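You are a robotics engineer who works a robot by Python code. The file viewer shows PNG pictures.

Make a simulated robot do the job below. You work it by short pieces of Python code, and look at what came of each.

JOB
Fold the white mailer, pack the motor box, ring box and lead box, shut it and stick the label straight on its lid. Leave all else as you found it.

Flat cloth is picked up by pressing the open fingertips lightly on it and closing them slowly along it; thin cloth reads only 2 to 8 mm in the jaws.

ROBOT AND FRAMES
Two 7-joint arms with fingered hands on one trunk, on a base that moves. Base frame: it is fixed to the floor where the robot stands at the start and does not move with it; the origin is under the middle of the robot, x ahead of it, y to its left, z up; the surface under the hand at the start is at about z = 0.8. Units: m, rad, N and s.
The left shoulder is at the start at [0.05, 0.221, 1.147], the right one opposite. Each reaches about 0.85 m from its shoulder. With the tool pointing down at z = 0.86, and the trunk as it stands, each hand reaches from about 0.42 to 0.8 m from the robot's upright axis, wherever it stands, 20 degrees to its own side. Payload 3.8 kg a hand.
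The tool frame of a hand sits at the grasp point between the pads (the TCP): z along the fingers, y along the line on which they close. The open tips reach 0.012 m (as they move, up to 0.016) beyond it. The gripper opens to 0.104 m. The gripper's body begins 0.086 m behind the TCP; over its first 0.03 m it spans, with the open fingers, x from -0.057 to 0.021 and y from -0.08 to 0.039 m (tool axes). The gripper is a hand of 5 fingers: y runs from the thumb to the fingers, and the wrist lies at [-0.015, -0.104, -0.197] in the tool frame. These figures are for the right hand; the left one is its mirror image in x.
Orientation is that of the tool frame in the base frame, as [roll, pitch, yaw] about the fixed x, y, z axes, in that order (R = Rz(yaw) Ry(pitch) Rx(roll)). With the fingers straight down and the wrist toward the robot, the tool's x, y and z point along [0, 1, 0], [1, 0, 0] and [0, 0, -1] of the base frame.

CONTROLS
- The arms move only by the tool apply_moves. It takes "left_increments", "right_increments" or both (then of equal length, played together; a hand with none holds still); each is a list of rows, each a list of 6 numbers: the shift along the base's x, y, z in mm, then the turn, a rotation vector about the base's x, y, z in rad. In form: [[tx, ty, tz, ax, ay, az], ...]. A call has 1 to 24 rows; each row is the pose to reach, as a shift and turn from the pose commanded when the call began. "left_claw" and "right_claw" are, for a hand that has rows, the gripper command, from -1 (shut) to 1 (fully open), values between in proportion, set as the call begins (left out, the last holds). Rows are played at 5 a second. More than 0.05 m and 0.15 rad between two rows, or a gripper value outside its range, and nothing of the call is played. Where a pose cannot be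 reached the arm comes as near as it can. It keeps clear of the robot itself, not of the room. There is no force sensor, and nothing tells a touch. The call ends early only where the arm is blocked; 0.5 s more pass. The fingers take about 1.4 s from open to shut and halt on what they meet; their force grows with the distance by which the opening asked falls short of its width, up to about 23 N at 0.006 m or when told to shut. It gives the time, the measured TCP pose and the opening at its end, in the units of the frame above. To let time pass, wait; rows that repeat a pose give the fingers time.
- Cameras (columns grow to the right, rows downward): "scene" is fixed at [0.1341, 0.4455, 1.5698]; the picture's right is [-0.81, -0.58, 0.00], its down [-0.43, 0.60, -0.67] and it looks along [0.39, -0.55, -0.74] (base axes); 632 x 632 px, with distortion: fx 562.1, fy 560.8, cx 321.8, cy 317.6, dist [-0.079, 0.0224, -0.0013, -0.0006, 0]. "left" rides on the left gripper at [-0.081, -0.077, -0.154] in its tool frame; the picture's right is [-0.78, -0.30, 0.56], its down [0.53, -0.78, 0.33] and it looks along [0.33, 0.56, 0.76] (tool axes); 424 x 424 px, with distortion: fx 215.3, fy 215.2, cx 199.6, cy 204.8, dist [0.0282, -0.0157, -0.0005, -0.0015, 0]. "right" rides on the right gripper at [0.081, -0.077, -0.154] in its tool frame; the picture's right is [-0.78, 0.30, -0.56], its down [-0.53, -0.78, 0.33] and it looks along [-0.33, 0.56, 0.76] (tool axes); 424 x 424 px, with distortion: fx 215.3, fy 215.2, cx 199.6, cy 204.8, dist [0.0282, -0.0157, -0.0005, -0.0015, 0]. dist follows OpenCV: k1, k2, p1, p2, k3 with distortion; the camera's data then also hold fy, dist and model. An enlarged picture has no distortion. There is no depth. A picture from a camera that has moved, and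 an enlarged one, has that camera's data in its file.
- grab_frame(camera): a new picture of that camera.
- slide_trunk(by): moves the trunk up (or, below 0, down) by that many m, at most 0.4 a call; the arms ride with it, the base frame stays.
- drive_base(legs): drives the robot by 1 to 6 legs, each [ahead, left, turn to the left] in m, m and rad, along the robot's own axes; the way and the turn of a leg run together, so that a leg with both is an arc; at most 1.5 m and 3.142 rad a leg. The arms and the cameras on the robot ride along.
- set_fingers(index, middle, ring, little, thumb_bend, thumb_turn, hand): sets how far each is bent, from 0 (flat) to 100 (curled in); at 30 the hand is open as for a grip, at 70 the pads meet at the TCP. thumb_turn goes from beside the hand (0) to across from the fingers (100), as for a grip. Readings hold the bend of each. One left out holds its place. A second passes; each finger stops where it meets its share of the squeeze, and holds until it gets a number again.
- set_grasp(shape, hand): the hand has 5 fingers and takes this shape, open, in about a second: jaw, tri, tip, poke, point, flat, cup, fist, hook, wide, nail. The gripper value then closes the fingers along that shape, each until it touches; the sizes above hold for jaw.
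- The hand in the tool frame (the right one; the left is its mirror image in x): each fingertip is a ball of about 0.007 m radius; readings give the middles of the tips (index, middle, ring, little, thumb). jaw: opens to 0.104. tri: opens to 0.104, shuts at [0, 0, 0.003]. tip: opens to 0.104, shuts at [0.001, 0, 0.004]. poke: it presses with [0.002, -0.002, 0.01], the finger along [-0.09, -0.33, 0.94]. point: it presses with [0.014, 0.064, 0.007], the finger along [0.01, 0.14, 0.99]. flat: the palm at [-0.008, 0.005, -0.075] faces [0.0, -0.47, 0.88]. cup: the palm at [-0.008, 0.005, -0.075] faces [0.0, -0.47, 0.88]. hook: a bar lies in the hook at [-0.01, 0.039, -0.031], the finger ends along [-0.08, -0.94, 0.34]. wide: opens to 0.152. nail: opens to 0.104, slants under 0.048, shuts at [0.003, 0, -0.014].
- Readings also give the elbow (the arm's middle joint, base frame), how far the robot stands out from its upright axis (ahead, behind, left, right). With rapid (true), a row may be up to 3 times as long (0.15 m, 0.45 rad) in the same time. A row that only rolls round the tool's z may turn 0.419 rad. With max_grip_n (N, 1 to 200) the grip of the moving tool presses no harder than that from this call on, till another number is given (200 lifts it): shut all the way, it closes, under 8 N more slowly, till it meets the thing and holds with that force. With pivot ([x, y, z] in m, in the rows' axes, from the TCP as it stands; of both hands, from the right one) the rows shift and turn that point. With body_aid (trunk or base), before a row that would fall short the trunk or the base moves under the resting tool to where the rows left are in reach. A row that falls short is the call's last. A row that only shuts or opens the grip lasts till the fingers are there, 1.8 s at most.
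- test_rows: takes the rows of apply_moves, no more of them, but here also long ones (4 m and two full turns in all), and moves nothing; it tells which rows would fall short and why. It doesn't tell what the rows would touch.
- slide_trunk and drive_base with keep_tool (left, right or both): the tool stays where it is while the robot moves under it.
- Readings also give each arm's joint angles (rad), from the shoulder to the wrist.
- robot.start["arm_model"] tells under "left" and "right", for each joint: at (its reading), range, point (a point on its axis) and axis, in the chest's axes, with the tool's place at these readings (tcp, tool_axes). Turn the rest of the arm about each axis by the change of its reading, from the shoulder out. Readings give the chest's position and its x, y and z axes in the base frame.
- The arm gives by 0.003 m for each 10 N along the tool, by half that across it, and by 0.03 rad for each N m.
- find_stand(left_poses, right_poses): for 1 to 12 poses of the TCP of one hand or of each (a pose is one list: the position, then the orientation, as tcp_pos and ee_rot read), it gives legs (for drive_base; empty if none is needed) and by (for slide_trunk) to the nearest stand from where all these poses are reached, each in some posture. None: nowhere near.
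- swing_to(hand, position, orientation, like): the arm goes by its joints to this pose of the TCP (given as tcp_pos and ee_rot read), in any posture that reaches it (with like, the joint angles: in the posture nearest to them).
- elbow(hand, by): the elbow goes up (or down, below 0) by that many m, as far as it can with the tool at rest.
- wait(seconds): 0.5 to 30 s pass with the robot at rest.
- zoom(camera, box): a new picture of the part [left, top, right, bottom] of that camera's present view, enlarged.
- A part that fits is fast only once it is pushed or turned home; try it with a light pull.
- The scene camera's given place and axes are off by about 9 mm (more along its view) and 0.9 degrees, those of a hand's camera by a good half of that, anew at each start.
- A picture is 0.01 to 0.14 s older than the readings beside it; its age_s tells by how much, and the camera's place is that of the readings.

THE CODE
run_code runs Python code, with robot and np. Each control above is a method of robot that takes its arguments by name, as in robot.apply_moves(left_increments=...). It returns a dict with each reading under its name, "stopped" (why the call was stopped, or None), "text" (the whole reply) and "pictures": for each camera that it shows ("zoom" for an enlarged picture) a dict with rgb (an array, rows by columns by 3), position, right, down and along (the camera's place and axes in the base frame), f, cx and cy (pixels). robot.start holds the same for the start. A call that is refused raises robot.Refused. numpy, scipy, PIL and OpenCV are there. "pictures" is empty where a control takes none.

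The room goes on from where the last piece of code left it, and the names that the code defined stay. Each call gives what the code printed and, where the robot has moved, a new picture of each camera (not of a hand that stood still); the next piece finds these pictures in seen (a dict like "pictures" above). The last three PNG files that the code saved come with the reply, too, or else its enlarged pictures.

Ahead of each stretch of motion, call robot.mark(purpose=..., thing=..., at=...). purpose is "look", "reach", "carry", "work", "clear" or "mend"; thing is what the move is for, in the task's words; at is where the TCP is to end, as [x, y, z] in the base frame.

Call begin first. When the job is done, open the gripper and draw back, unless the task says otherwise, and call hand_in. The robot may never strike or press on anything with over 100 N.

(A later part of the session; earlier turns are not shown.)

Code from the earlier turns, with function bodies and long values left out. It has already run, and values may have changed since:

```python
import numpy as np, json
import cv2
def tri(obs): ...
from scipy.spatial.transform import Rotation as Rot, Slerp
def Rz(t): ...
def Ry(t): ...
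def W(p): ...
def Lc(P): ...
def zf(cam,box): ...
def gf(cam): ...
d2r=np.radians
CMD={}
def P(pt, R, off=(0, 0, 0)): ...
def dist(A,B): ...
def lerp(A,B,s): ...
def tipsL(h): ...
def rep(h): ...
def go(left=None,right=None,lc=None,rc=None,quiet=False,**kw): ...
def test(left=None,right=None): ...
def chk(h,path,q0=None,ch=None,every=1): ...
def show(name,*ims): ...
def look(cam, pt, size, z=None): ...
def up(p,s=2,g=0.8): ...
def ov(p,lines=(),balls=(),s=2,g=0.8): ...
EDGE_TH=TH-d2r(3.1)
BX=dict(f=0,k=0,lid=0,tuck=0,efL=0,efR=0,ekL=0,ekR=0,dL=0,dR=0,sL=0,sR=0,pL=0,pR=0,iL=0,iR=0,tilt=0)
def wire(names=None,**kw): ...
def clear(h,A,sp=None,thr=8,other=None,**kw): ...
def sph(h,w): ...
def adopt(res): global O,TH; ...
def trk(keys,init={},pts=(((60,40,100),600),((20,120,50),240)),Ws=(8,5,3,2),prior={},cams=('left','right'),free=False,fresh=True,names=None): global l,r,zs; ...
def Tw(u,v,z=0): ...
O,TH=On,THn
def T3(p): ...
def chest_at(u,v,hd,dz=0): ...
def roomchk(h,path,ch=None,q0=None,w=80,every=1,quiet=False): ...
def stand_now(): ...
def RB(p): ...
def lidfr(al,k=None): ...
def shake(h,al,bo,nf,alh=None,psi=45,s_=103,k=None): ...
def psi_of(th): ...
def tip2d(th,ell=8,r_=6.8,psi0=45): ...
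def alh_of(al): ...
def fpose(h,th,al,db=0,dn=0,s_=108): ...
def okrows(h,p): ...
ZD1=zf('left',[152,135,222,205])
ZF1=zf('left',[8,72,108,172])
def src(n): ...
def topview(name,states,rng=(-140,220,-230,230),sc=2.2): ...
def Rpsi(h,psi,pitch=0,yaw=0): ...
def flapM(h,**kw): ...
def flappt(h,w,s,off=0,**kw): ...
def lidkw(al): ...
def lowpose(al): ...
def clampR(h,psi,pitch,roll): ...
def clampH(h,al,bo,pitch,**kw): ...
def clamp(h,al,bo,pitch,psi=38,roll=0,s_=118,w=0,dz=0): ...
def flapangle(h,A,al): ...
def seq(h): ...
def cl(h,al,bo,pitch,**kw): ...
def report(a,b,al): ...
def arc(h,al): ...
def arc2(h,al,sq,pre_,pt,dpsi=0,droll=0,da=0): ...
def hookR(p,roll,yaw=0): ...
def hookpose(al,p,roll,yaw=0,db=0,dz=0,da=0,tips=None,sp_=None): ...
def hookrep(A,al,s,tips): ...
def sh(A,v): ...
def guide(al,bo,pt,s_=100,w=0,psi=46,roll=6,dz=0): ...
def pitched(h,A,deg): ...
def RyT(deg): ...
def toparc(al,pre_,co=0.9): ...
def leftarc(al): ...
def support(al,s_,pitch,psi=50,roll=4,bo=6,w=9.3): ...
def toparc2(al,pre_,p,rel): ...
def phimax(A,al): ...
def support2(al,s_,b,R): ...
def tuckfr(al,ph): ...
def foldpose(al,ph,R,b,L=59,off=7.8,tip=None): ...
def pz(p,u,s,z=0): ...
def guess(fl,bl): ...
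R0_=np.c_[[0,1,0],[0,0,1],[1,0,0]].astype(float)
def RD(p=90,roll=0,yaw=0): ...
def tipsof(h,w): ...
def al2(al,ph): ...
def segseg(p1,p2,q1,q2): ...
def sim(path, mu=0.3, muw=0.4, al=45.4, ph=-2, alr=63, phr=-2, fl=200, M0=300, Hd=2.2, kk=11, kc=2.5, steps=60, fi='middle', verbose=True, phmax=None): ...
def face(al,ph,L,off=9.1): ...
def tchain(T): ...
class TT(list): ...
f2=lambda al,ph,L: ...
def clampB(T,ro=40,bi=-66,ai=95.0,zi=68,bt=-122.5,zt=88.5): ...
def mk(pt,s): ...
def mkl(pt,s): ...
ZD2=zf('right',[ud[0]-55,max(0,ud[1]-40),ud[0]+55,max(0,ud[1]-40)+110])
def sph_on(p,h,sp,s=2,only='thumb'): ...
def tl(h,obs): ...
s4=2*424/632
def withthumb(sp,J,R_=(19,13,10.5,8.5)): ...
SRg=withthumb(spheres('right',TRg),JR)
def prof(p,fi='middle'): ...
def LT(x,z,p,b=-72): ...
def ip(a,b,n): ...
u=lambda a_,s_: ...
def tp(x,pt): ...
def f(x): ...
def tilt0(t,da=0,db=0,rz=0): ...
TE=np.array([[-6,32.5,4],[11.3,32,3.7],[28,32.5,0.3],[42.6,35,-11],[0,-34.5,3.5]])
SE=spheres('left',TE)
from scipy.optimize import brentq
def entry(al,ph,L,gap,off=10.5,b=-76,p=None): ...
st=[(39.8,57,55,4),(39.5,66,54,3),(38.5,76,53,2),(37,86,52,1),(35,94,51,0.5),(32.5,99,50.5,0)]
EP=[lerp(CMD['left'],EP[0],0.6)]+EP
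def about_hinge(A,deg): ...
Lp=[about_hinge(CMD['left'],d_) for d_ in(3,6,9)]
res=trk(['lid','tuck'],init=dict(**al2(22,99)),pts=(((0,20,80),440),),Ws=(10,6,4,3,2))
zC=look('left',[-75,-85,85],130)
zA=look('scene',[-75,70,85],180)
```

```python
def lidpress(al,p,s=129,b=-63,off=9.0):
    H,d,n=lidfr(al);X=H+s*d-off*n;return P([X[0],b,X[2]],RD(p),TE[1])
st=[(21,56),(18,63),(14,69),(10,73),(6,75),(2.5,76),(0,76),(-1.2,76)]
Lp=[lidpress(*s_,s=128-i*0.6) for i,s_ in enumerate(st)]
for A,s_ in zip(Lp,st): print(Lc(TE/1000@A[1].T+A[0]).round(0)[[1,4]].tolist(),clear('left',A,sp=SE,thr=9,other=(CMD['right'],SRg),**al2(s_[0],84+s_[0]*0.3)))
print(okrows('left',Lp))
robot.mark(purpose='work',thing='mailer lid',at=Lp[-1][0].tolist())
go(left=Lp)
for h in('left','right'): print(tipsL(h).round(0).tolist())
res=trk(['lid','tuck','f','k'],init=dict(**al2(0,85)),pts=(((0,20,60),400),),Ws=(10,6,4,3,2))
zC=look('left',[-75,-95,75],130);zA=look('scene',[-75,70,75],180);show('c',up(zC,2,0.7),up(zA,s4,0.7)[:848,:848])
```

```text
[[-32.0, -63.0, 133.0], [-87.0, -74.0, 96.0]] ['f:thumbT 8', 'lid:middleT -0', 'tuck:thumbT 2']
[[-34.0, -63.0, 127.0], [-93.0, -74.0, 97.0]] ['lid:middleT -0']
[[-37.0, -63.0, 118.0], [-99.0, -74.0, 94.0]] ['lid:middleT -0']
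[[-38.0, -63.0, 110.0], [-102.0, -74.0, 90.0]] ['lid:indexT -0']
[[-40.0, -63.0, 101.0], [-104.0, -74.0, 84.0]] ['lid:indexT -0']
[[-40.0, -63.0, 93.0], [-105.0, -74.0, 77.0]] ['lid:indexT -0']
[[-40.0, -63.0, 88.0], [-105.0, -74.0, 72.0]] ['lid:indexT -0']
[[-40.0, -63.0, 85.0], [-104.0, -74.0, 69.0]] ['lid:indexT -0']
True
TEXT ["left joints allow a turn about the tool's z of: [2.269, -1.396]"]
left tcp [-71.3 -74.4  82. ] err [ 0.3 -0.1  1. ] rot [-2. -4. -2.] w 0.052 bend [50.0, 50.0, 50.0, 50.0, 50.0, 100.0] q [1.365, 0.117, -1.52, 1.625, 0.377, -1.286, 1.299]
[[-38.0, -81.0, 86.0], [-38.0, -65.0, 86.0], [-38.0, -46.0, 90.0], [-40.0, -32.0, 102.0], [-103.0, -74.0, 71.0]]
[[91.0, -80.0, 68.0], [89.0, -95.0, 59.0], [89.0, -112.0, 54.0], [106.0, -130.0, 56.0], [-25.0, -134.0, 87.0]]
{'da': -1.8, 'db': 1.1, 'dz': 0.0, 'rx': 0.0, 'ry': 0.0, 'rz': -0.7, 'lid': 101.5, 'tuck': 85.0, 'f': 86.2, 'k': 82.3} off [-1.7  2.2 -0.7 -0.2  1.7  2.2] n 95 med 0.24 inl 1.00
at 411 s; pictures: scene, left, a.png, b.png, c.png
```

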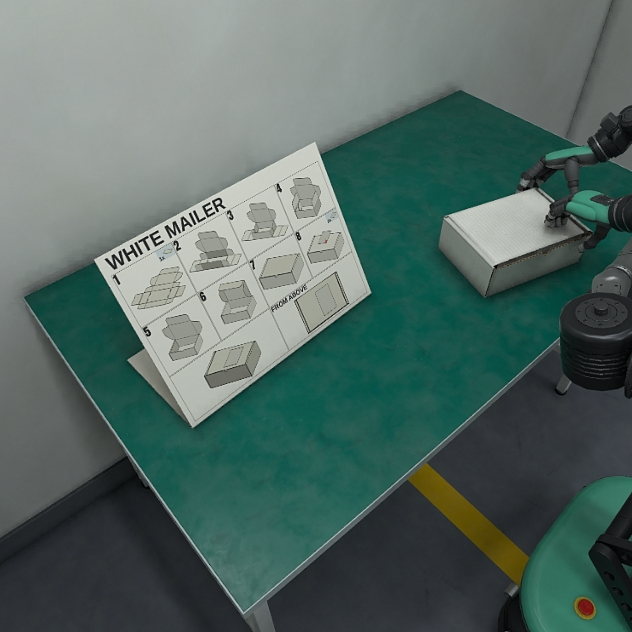

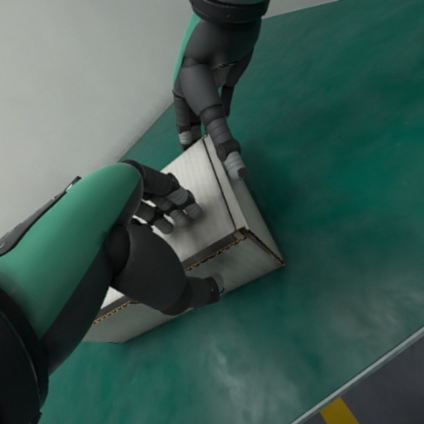

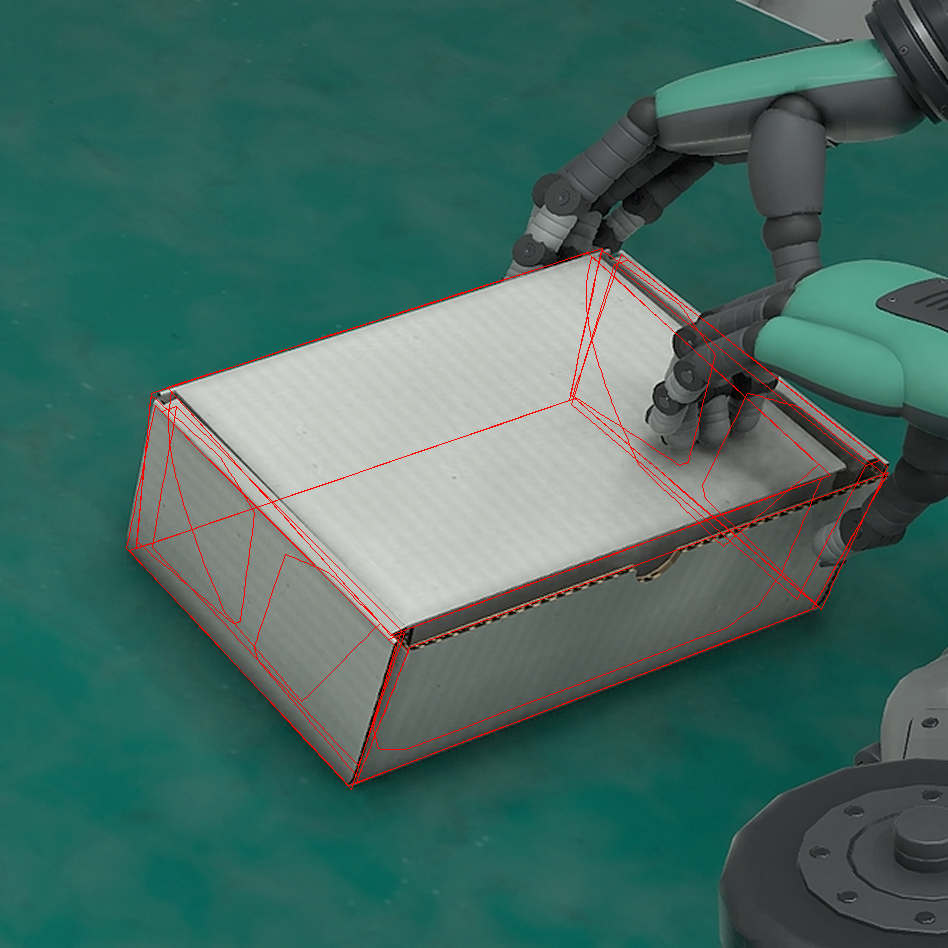

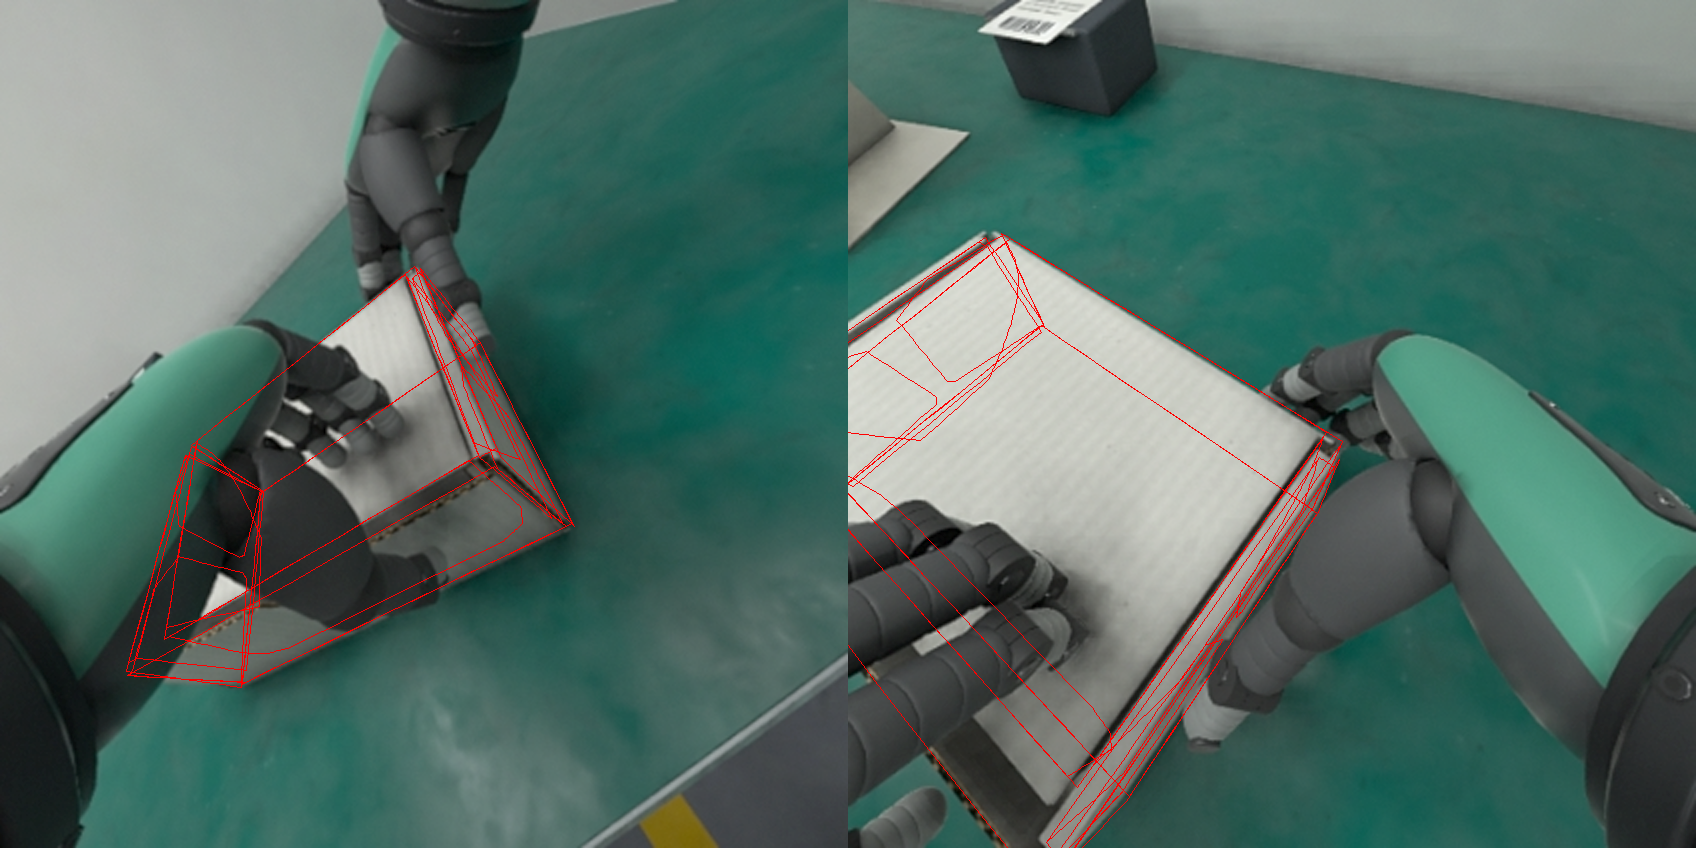

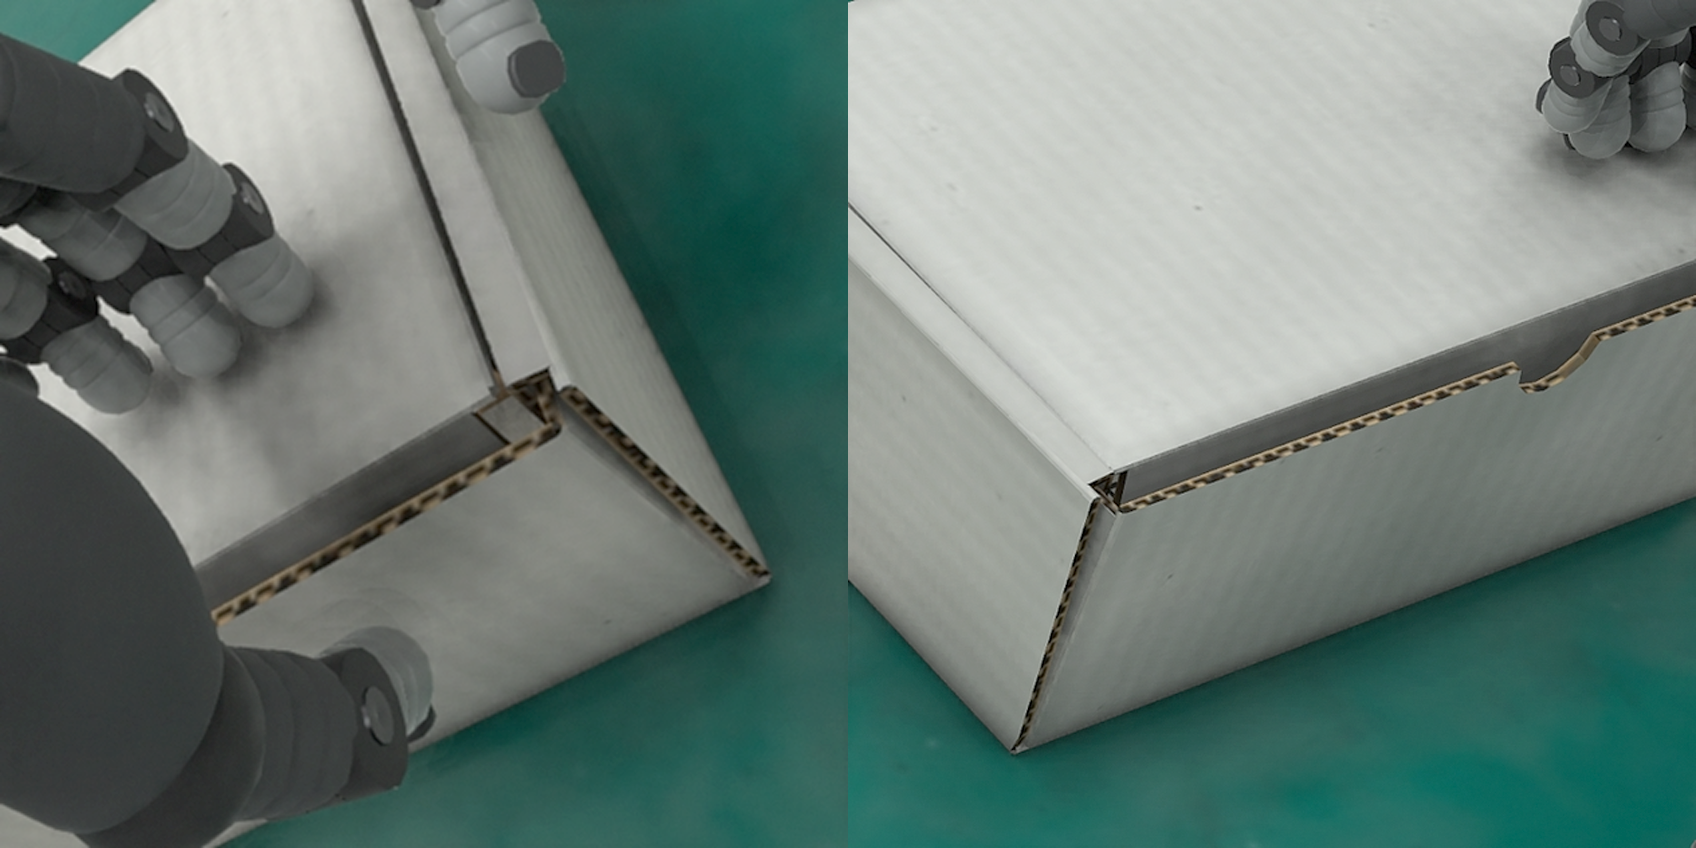

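```python
show('a',up(ZD1,2 if ZD1['rgb'].shape[0]<500 else s4)[:848,:848],up(ZD2,2))
s=gf('scene');zb=zf('scene',[255,255,375,375]);zc=zf('scene',[295,205,365,275]);zd=zf('scene',[190,325,270,405])
show('b',up(zb,1.4),up(zc,1.4));show('c',up(zd,1.4),cv2.resize(up(ZF1,1.4) if isinstance(ZF1,dict) else ZF1,up(zd,1.4).shape[:2][::-1]))
print(T3(ZD1['position']),T3(ZD2['position']),stand_now())
```

```text
[ 36.228 243.887 287.567] [ 149.38  -123.987  273.08 ] (np.float64(-415.2278656015146), np.float64(101.06565925545685), np.float64(3.6193422395356842))
at 411 s; pictures: a.png, b.png, c.png
```

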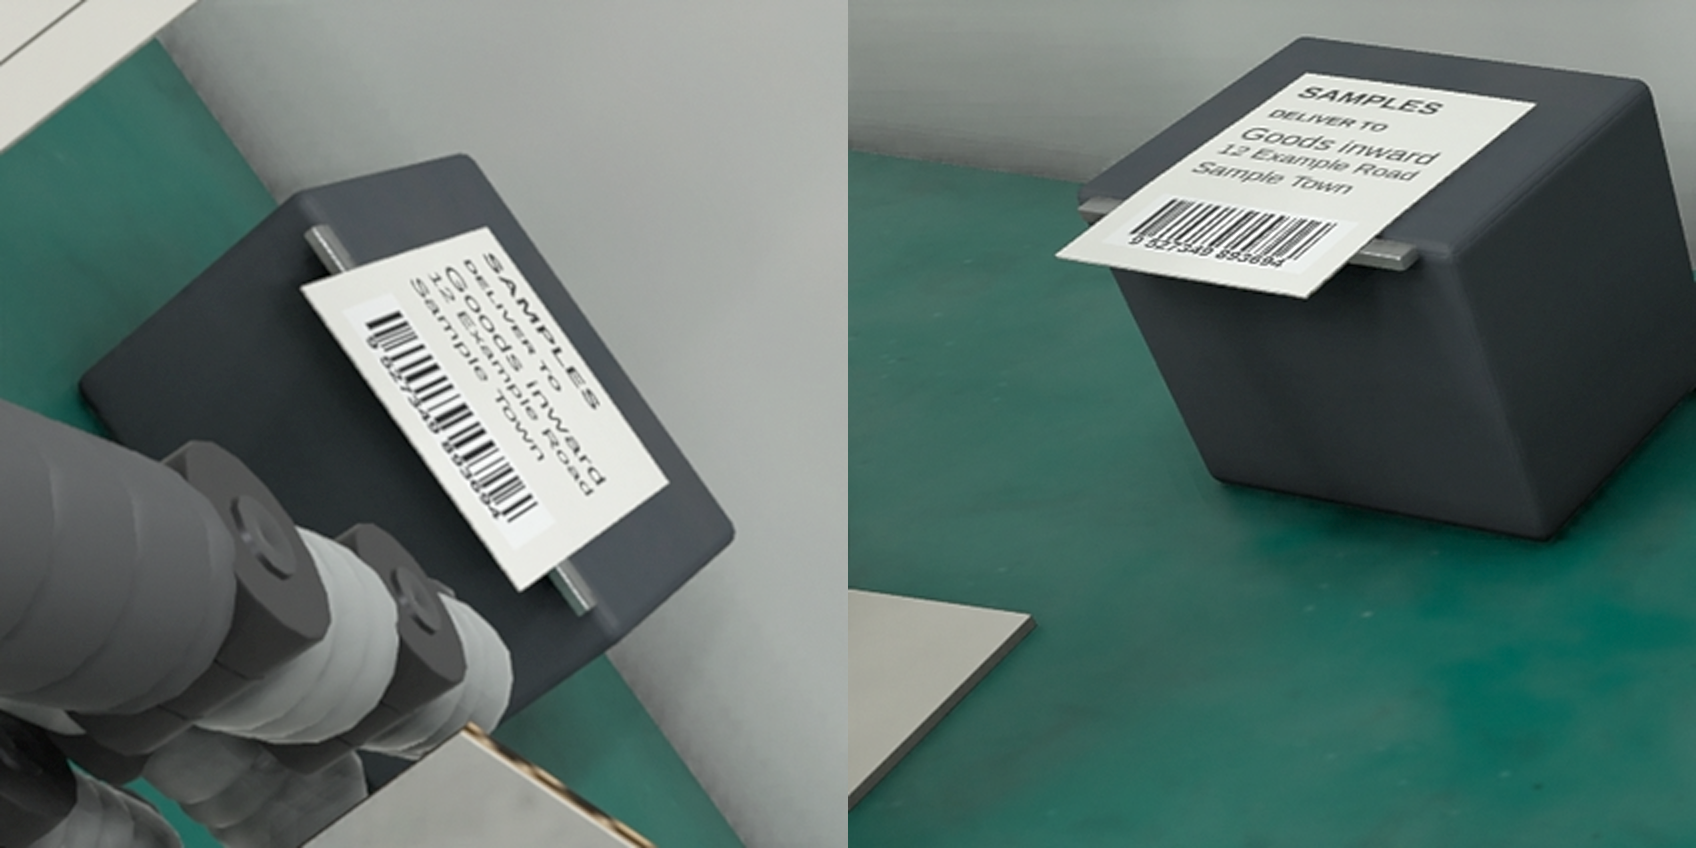

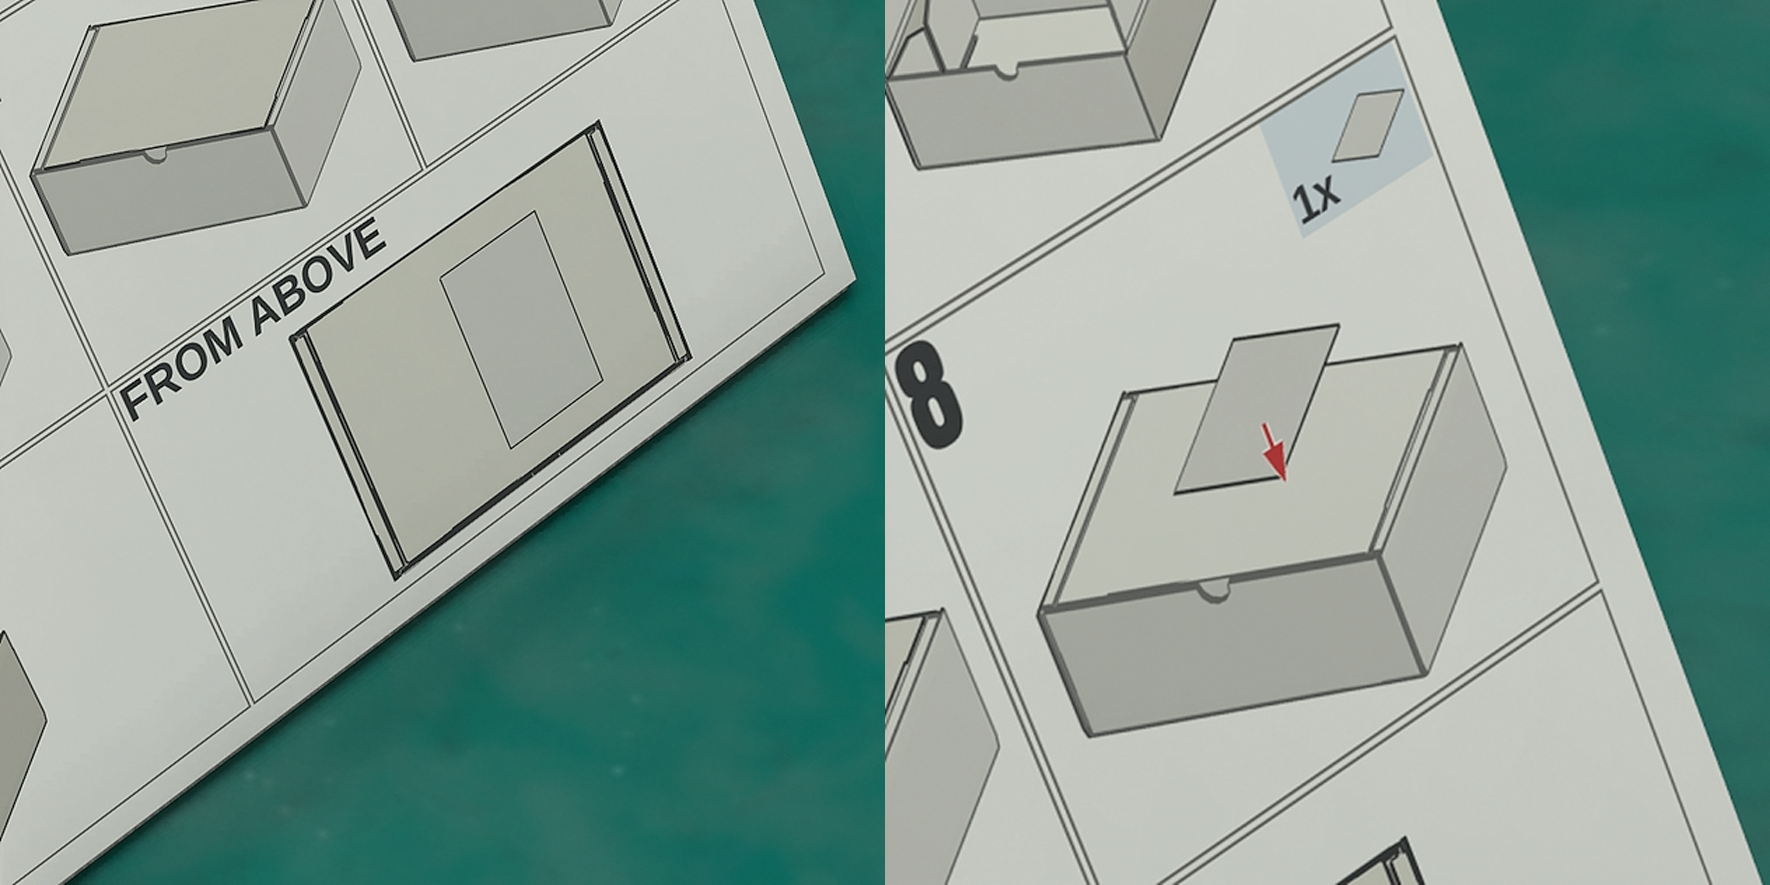

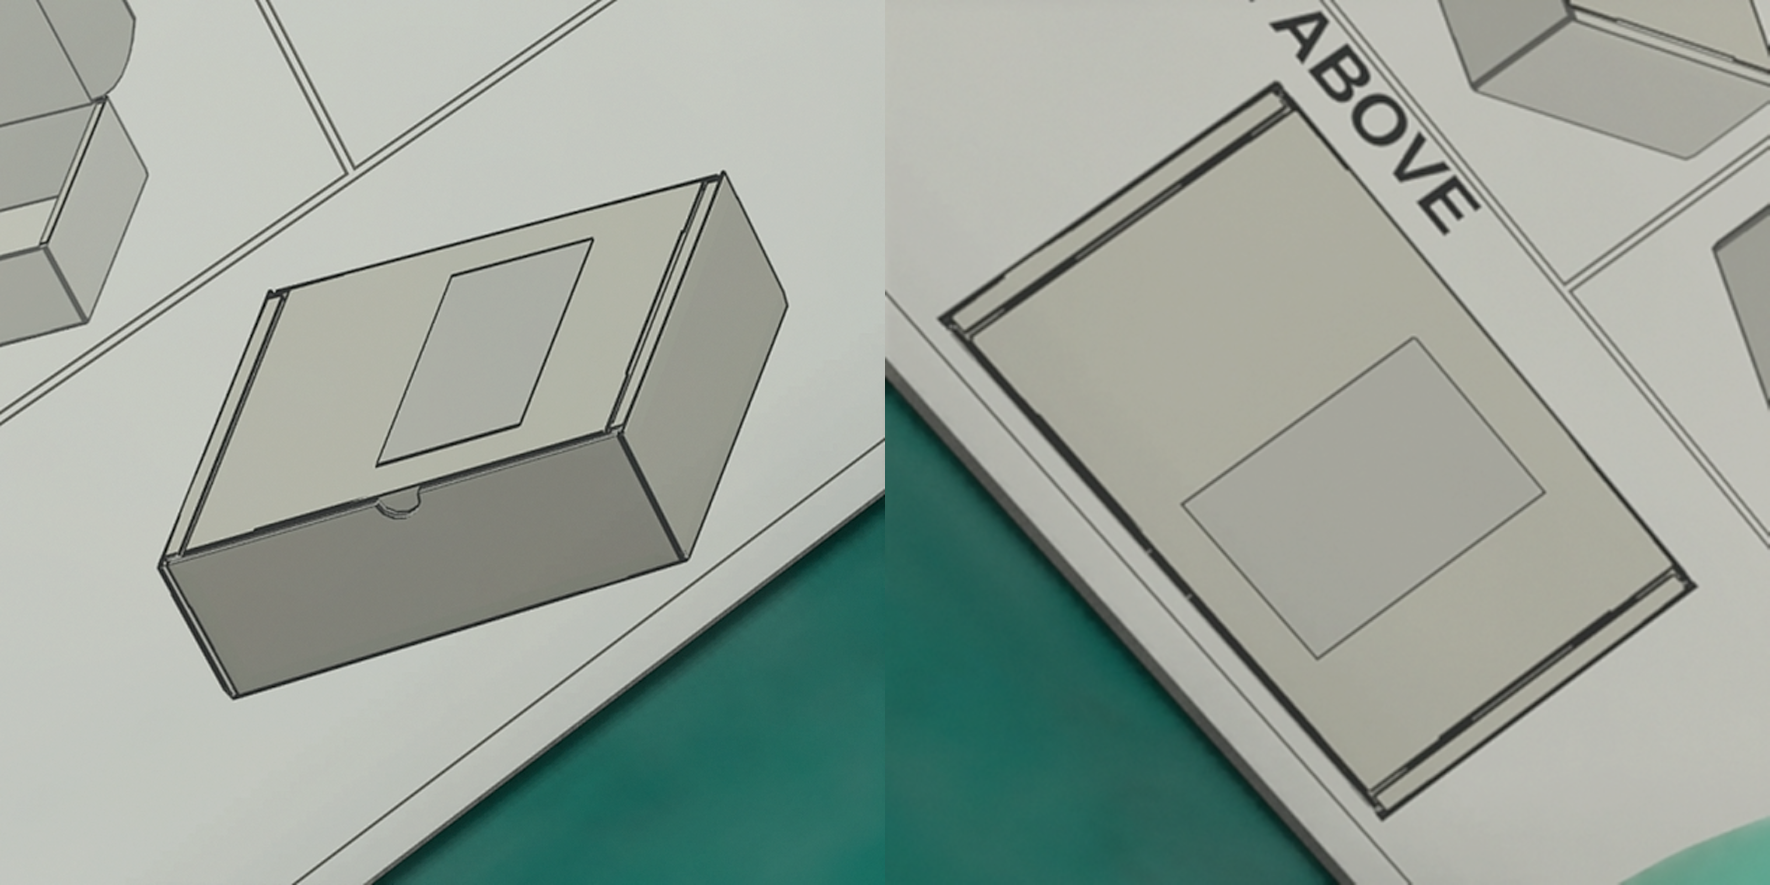

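```python
pk2={'LBL':((488,227),(458,73)),'LBR':((669,484),(688,104)),'LFR':((519,592),(460,298)),'LFL':((301,288),(208,257)),'barR':((580,614),(554,259)),'barL':((308,234),(232,207)),
 'dBL':((466,154),(456,37)),'dBR':((735,536),(797,82)),'dFL':((298,195),(235,192)),'dFR':((612,635),(600,255))}
LB={}
for k,(a_,b_) in pk2.items():
    X,e=tri([(ZD1,u(a_,2)),(ZD2,u(b_,2))]);LB[k]=T3(X);print(k,LB[k].round(1),np.round(np.array(e)*1000,1))
print('size',[round(np.linalg.norm(LB[a_]-LB[b_]),1) for a_,b_ in(('LBL','LBR'),('LFL','LFR'),('LBL','LFL'),('LBR','LFR'))])
for box,lab in(([(1277,84),(1696,587),(1382,818),(940,319)],[(1414,338),(1545,492),(1318,659),(1183,504)]),([(289,338),(599,121),(692,357),(395,579)],[(440,278),(535,211),(603,380),(511,449)])):
    Hh=cv2.getPerspectiveTransform(np.float32(box),np.float32([(80,122.5),(80,-122.5),(-80,-122.5),(-80,122.5)]))
    Y=cv2.perspectiveTransform(np.float32([lab]),Hh)[0];print(Y.round(1).tolist(),Y.mean(0))
```

```text
LBL [654.3 312.7  75.4] [0.2 0.2]
LBR [652.6 236.2  75.4] [0. 0.]
LFR [539.1 237.8  74.1] [0.1 0.1]
LFL [540.2 314.3  74.3] [0. 0.]
barR [563.7 226.   73.2] [0.9 0.9]
barL [565.3 325.6  73.5] [1.1 1.1]
dBL [683.2 333.6  72.5] [0.2 0.2]
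dBR [677.3 215.3  73.6] [0.4 0.4]
dFL [577.6 335.3  71.6] [0.8 0.8]
dFR [571.8 217.8  72.5] [0.3 0.3]
size [np.float64(76.5), np.float64(76.5), np.float64(114.1), np.float64(113.5)]
[[56.79999923706055, 18.0], [57.29999923706055, -58.099998474121094], [-56.900001525878906, -58.70000076293945], [-56.599998474121094, 17.700000762939453]] [  0.155 -20.255]
[[56.900001525878906, 17.700000762939453], [56.79999923706055, -58.400001525878906], [-56.900001525878906, -58.099998474121094], [-57.400001525878906, 18.200000762939453]] [ -0.16  -20.172]
at 411 s; pictures: none, as the robot has not moved
```

```python
LC=np.mean([LB[k] for k in('LBL','LBR','LFL','LFR')],0);dv=(LB['LBL']+LB['LBR']-LB['LFL']-LB['LFR']);YL=np.degrees(np.arctan2(dv[1],dv[0]));print(LC,YL)
def RL(tau,psi,yl=None): return Rz(EDGE_TH+d2r(YL if yl is None else yl))@Ry(d2r(tau))@Rz(d2r(psi))@R0_
TP_=np.array([0,0,3.5])
def pinch(uu,vv,zz,tau=27,psi=8): R=RL(tau,psi);return (Tw(uu,vv,zz)-R@TP_/1000,R)
G=pinch(554,273,74.5)
for us,vs,hd in((-260,111,3.6),(-240,112,3.6),(-220,113,3.6),(-250,80,0),(-235,80,0),(-250,90,-5),(-235,60,0)):
    print(us,vs,hd,end=' : ');q=roomchk('left',[G],ch=chest_at(us,vs,hd),q0=[1.2,0.3,-1.0,0.9,-0.5,-0.8,1.6],w=36)
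print(robot.find_stand(left_poses=[list(G[0])+list(Rot.from_matrix(G[1]).as_euler('xyz'))])['text'])
```

```text
[596.548 275.27   74.807] -0.8054973990173822
-260 111 3.6 : 0 [551. 273.  76.] [ 1.23  0.06 -1.49  0.43 -1.15 -0.74  2.45] e0.4 board wrist -2 table wrist 15 elb [ 38. 338. 213.]
-240 112 3.6 : 0 [551. 273.  76.] [ 1.16  0.2  -1.38  0.72 -1.12 -0.78  2.26] e0.2 board wrist 0 table wrist 12 elb [ 47. 381. 199.]
-220 113 3.6 : 0 [551. 273.  76.] [ 1.1   0.29 -1.33  0.9  -1.09 -0.82  2.15] e0.1 board wrist 2 table wrist 10 elb [ 54. 406. 188.]
-250 80 0 : 0 [551. 273.  76.] [ 1.14  0.35 -1.34  0.8  -1.13 -0.77  2.28] e0.2 board wrist 0 table wrist 12 elb [ 44. 374. 199.]
-235 80 0 : 0 [551. 273.  76.] [ 1.09  0.41 -1.3   0.93 -1.11 -0.79  2.2 ] e0.1 board wrist 1 table wrist 11 elb [ 48. 391. 192.]
-250 90 -5 : 0 [551. 273.  76.] [ 1.07  0.49 -1.26  0.96 -1.08 -0.81  2.18] e0.1 board wrist 2 table wrist 11 elb [ 52. 398. 192.]
-235 60 0 : 0 [551. 273.  76.] [ 1.09  0.45 -1.3   0.94 -1.13 -0.77  2.24] e0.1 board wrist 1 table wrist 12 elb [ 45. 382. 194.]
legs: [[0.15, 0.0, 0.0]]
by: -0.2
at 411 s; pictures: scene
```

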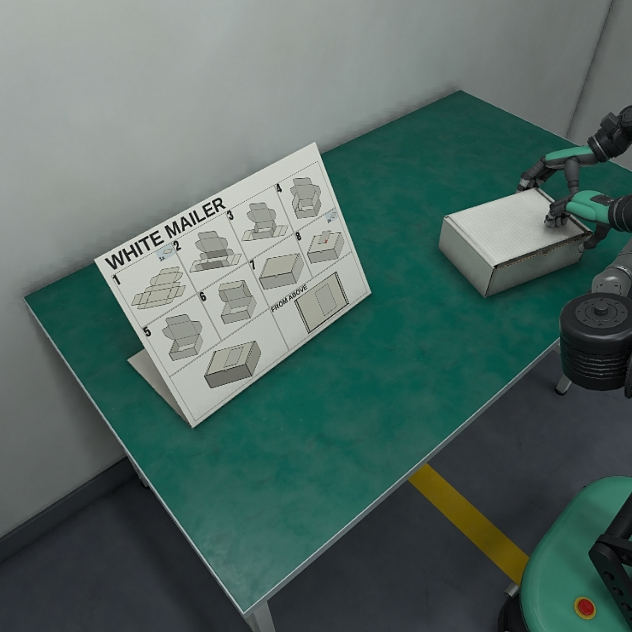

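```python
adopt({k:res[k] for k in('da','db','rz')});BX.update(k=85,f=85.5,lid=95,tuck=85)
print(T3(O),np.degrees(TH-EDGE_TH),[T3(W([a_,b_,0])).round(0)[:2].tolist() for a_,b_ in((86,122),(86,-122),(-86,-122),(-86,122))])
G=pinch(554,273,74.5,30,18);SB=pinch(478,225,150,30,18);S36=sph('left',36)
AP=[SB,pinch(500,250,105,30,18),pinch(520,262,76,30,18),G]
for us,vs,hd in((-235,112,3.6),(-235,70,3.6),(-240,70,0),(-245,70,-3),(-240,40,0)):
    print(us,vs,hd,end=' : ');q=roomchk('left',[G],ch=chest_at(us,vs,hd),q0=[1.2,0.3,-1.0,0.9,-0.5,-0.8,1.6],w=36)
STD=(-240,60,0)
q=roomchk('left',AP,ch=chest_at(*STD),q0=[1.2,0.3,-1.0,0.9,-0.5,-0.8,1.6],w=36)
for A in AP: print(clear('left',A,sp=S36,thr=40))
def ride(A,s0,s1):
    Q=Rz(d2r(s1[2]-s0[2]));return (Tw(s1[0],s1[1])+Q@(A[0]-Tw(s0[0],s0[1])),Q@A[1])
s0=stand_now();PD=ride(SB,STD,s0);print('pre-drive',T3(PD[0]).round(0))
for s in np.linspace(0,1,6):
    si=tuple(np.array(s0)*(1-s)+np.array(STD)*s);A=ride(PD,s0,si);roomchk('left',[A],ch=chest_at(*si),q0=[1.2,0.3,-1.0,1.3,-0.5,-0.8,1.6],w=104);print('    ',clear('left',A,sp=sph('left',104),thr=30))
```

```text
O [ 0.341 -0.479  0.799] TH -27.39 edge a -198.1
[198.088  29.167   0.   ] -15.173572092299263 [[313.0, 124.0], [249.0, -111.0], [83.0, -66.0], [147.0, 169.0]]
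-235 112 3.6 : 0 [551. 272.  76.] [ 1.14  0.13 -1.31  0.72 -0.98 -0.88  1.96] e0.1 board wrist 39 table wrist 18 elb [ 53. 361. 196.]
-235 70 3.6 : 0 [551. 272.  76.] [ 1.13  0.24 -1.29  0.79 -1.   -0.84  1.98] e0.1 board wrist 38 table wrist 19 elb [ 47. 349. 195.]
-240 70 0 : 0 [551. 272.  76.] [ 1.1   0.34 -1.25  0.87 -0.98 -0.87  1.95] e0.1 board wrist 39 table wrist 18 elb [ 50. 360. 191.]
-245 70 -3 : 0 [551. 272.  76.] [ 1.07  0.41 -1.22  0.93 -0.96 -0.88  1.93] e0.1 board wrist 39 table wrist 18 elb [ 53. 366. 190.]
-240 40 0 : 0 [551. 272.  76.] [ 1.09  0.4  -1.24  0.89 -0.99 -0.84  1.98] e0.1 board wrist 38 table wrist 19 elb [ 45. 347. 193.]
0 [475. 224. 152.] [ 0.99  0.54 -1.13  1.51 -0.78 -1.09  1.52] e0.0 board little1 70 table wrist 91 elb [ 19. 407. 182.]
1 [497. 249. 107.] [ 0.98  0.51 -1.16  1.31 -0.87 -1.    1.69] e0.0 board palm 52 table wrist 46 elb [ 20. 399. 178.]
2 [517. 261.  78.] [ 1.    0.45 -1.19  1.12 -0.95 -0.94  1.83] e0.0 board palm 49 table wrist 18 elb [ 28. 382. 177.]
3 [551. 272.  76.] [ 1.08  0.35 -1.21  0.88 -1.01 -0.84  1.94] e0.0 board wrist 39 table wrist 18 elb [ 47. 355. 188.]
['ekL:wrist 39', 'sL:wrist 35', 'pL:wrist 34', 'iL:wrist 38']
['k:cam 13', 'lid:cam 15', 'ekL:cam 14', 'dL:cam 18', 'sL:cam 17', 'pL:cam 20', 'iL:cam 22']
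['k:cam 28', 'lid:cam 33', 'ekL:cam 29', 'dL:cam 35', 'sL:cam 31', 'pL:wrist 34', 'iL:cam 38', 'table:wrist 32']
['table:wrist 30']
pre-drive [288. 310. 152.]
0 [288. 310. 152.] [ 0.99  0.54 -1.13  1.51 -0.78 -1.09  1.52] e0.0 board thumbT 80 table thumbT 90 elb [-179.  464.  182.]
     []
0 [326. 293. 152.] [ 0.99  0.54 -1.13  1.51 -0.78 -1.09  1.52] e0.0 board middleT 54 table thumbT 90 elb [-139.  453.  182.]
     []
0 [363. 276. 152.] [ 0.99  0.54 -1.13  1.51 -0.78 -1.09  1.52] e0.0 board ringT 36 table thumbT 90 elb [-100.  442.  182.]
     []
0 [401. 258. 152.] [ 0.99  0.54 -1.13  1.51 -0.78 -1.09  1.52] e0.0 board littleT 36 table thumbT 90 elb [-60. 430. 182.]
     []
0 [438. 241. 152.] [ 0.99  0.54 -1.13  1.51 -0.78 -1.09  1.52] e0.0 board littleT 46 table thumbT 90 elb [-21. 419. 182.]
     []
0 [475. 224. 152.] [ 0.99  0.54 -1.13  1.51 -0.78 -1.09  1.52] e0.0 board little1 71 table thumbT 90 elb [ 19. 407. 182.]
     []
at 411 s; pictures: none, as the robot has not moved
```

```python
A=CMD['left'];B=CMD['right']
Lp=[sh(A,[0,0,8]),sh(A,[-1,3,24]),(sh(A,[0,14,48])[0],Rz(d2r(3))@RD(72))]
Rp=[sh(B,[5,-5,3]),sh(B,[10,-10,28]),sh(B,[8,-12,66])]
print(okrows('left',Lp),okrows('right',Rp));test(left=Lp,right=Rp)
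robot.mark(purpose='clear',thing='mailer',at=Lp[-1][0].tolist())
go(left=Lp,right=Rp)
res=trk(['lid','f','k'],pts=(((0,20,60),400),),Ws=(6,4,3,2))
zC=look('left',[-75,-95,75],130);zA=look('scene',[-75,70,75],180);show('c',up(zC,2,0.7),up(zA,s4,0.7)[:848,:848])
```

```text
True True
every row is in reach
left fingertips at the last pose, as now bent (base frame): [[0.279, -0.522, 0.935], [0.286, -0.507, 0.935], [0.293, -0.491, 0.939], [0.297, -0.477, 0.951], [0.223, -0.49, 0.915]]
right fingertips at the last pose, as now bent (base frame): [[0.389, -0.605, 0.933], [0.381, -0.618, 0.924], [0.373, -0.633, 0.918], [0.38, -0.656, 0.921], [0.26, -0.601, 0.952]]
TEXT ["left joints allow a turn about the tool's z of: [2.618, -1.571]", "right joints allow a turn about the tool's z of: [0.0, -0.873]"]
left tcp [-68.1 -62.2 128.3] err [ 0.8  0.1 -0.7] rot [ 4. -1. -4.] w 0.0521 bend [50.0, 50.0, 50.0, 50.0, 50.0, 100.0] q [1.422, 0.155, -1.485, 1.714, 0.372, -1.363, 1.319]
right tcp [  54.4 -115.2  138.5] err [ 0.1 -0.7 -2.1] rot [-6. -6. -5.] w 0.115 bend [35.0, 39.0, 44.0, 36.0, 1.0, 98.0] q [-0.777, 2.471, 0.33, 1.421, 0.08, 0.471, 2.843]
{'da': 0.7, 'db': -0.8, 'dz': 0.0, 'rx': -0.0, 'ry': -0.0, 'rz': -0.0, 'lid': 97.5, 'f': 85.6, 'k': 85.2} off [-1.6  1.1  1.   2.2  2.2  2.8] n 138 med 0.25 inl 0.99
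at 413 s; pictures: scene, right, left, a.png, b.png, c.png
```

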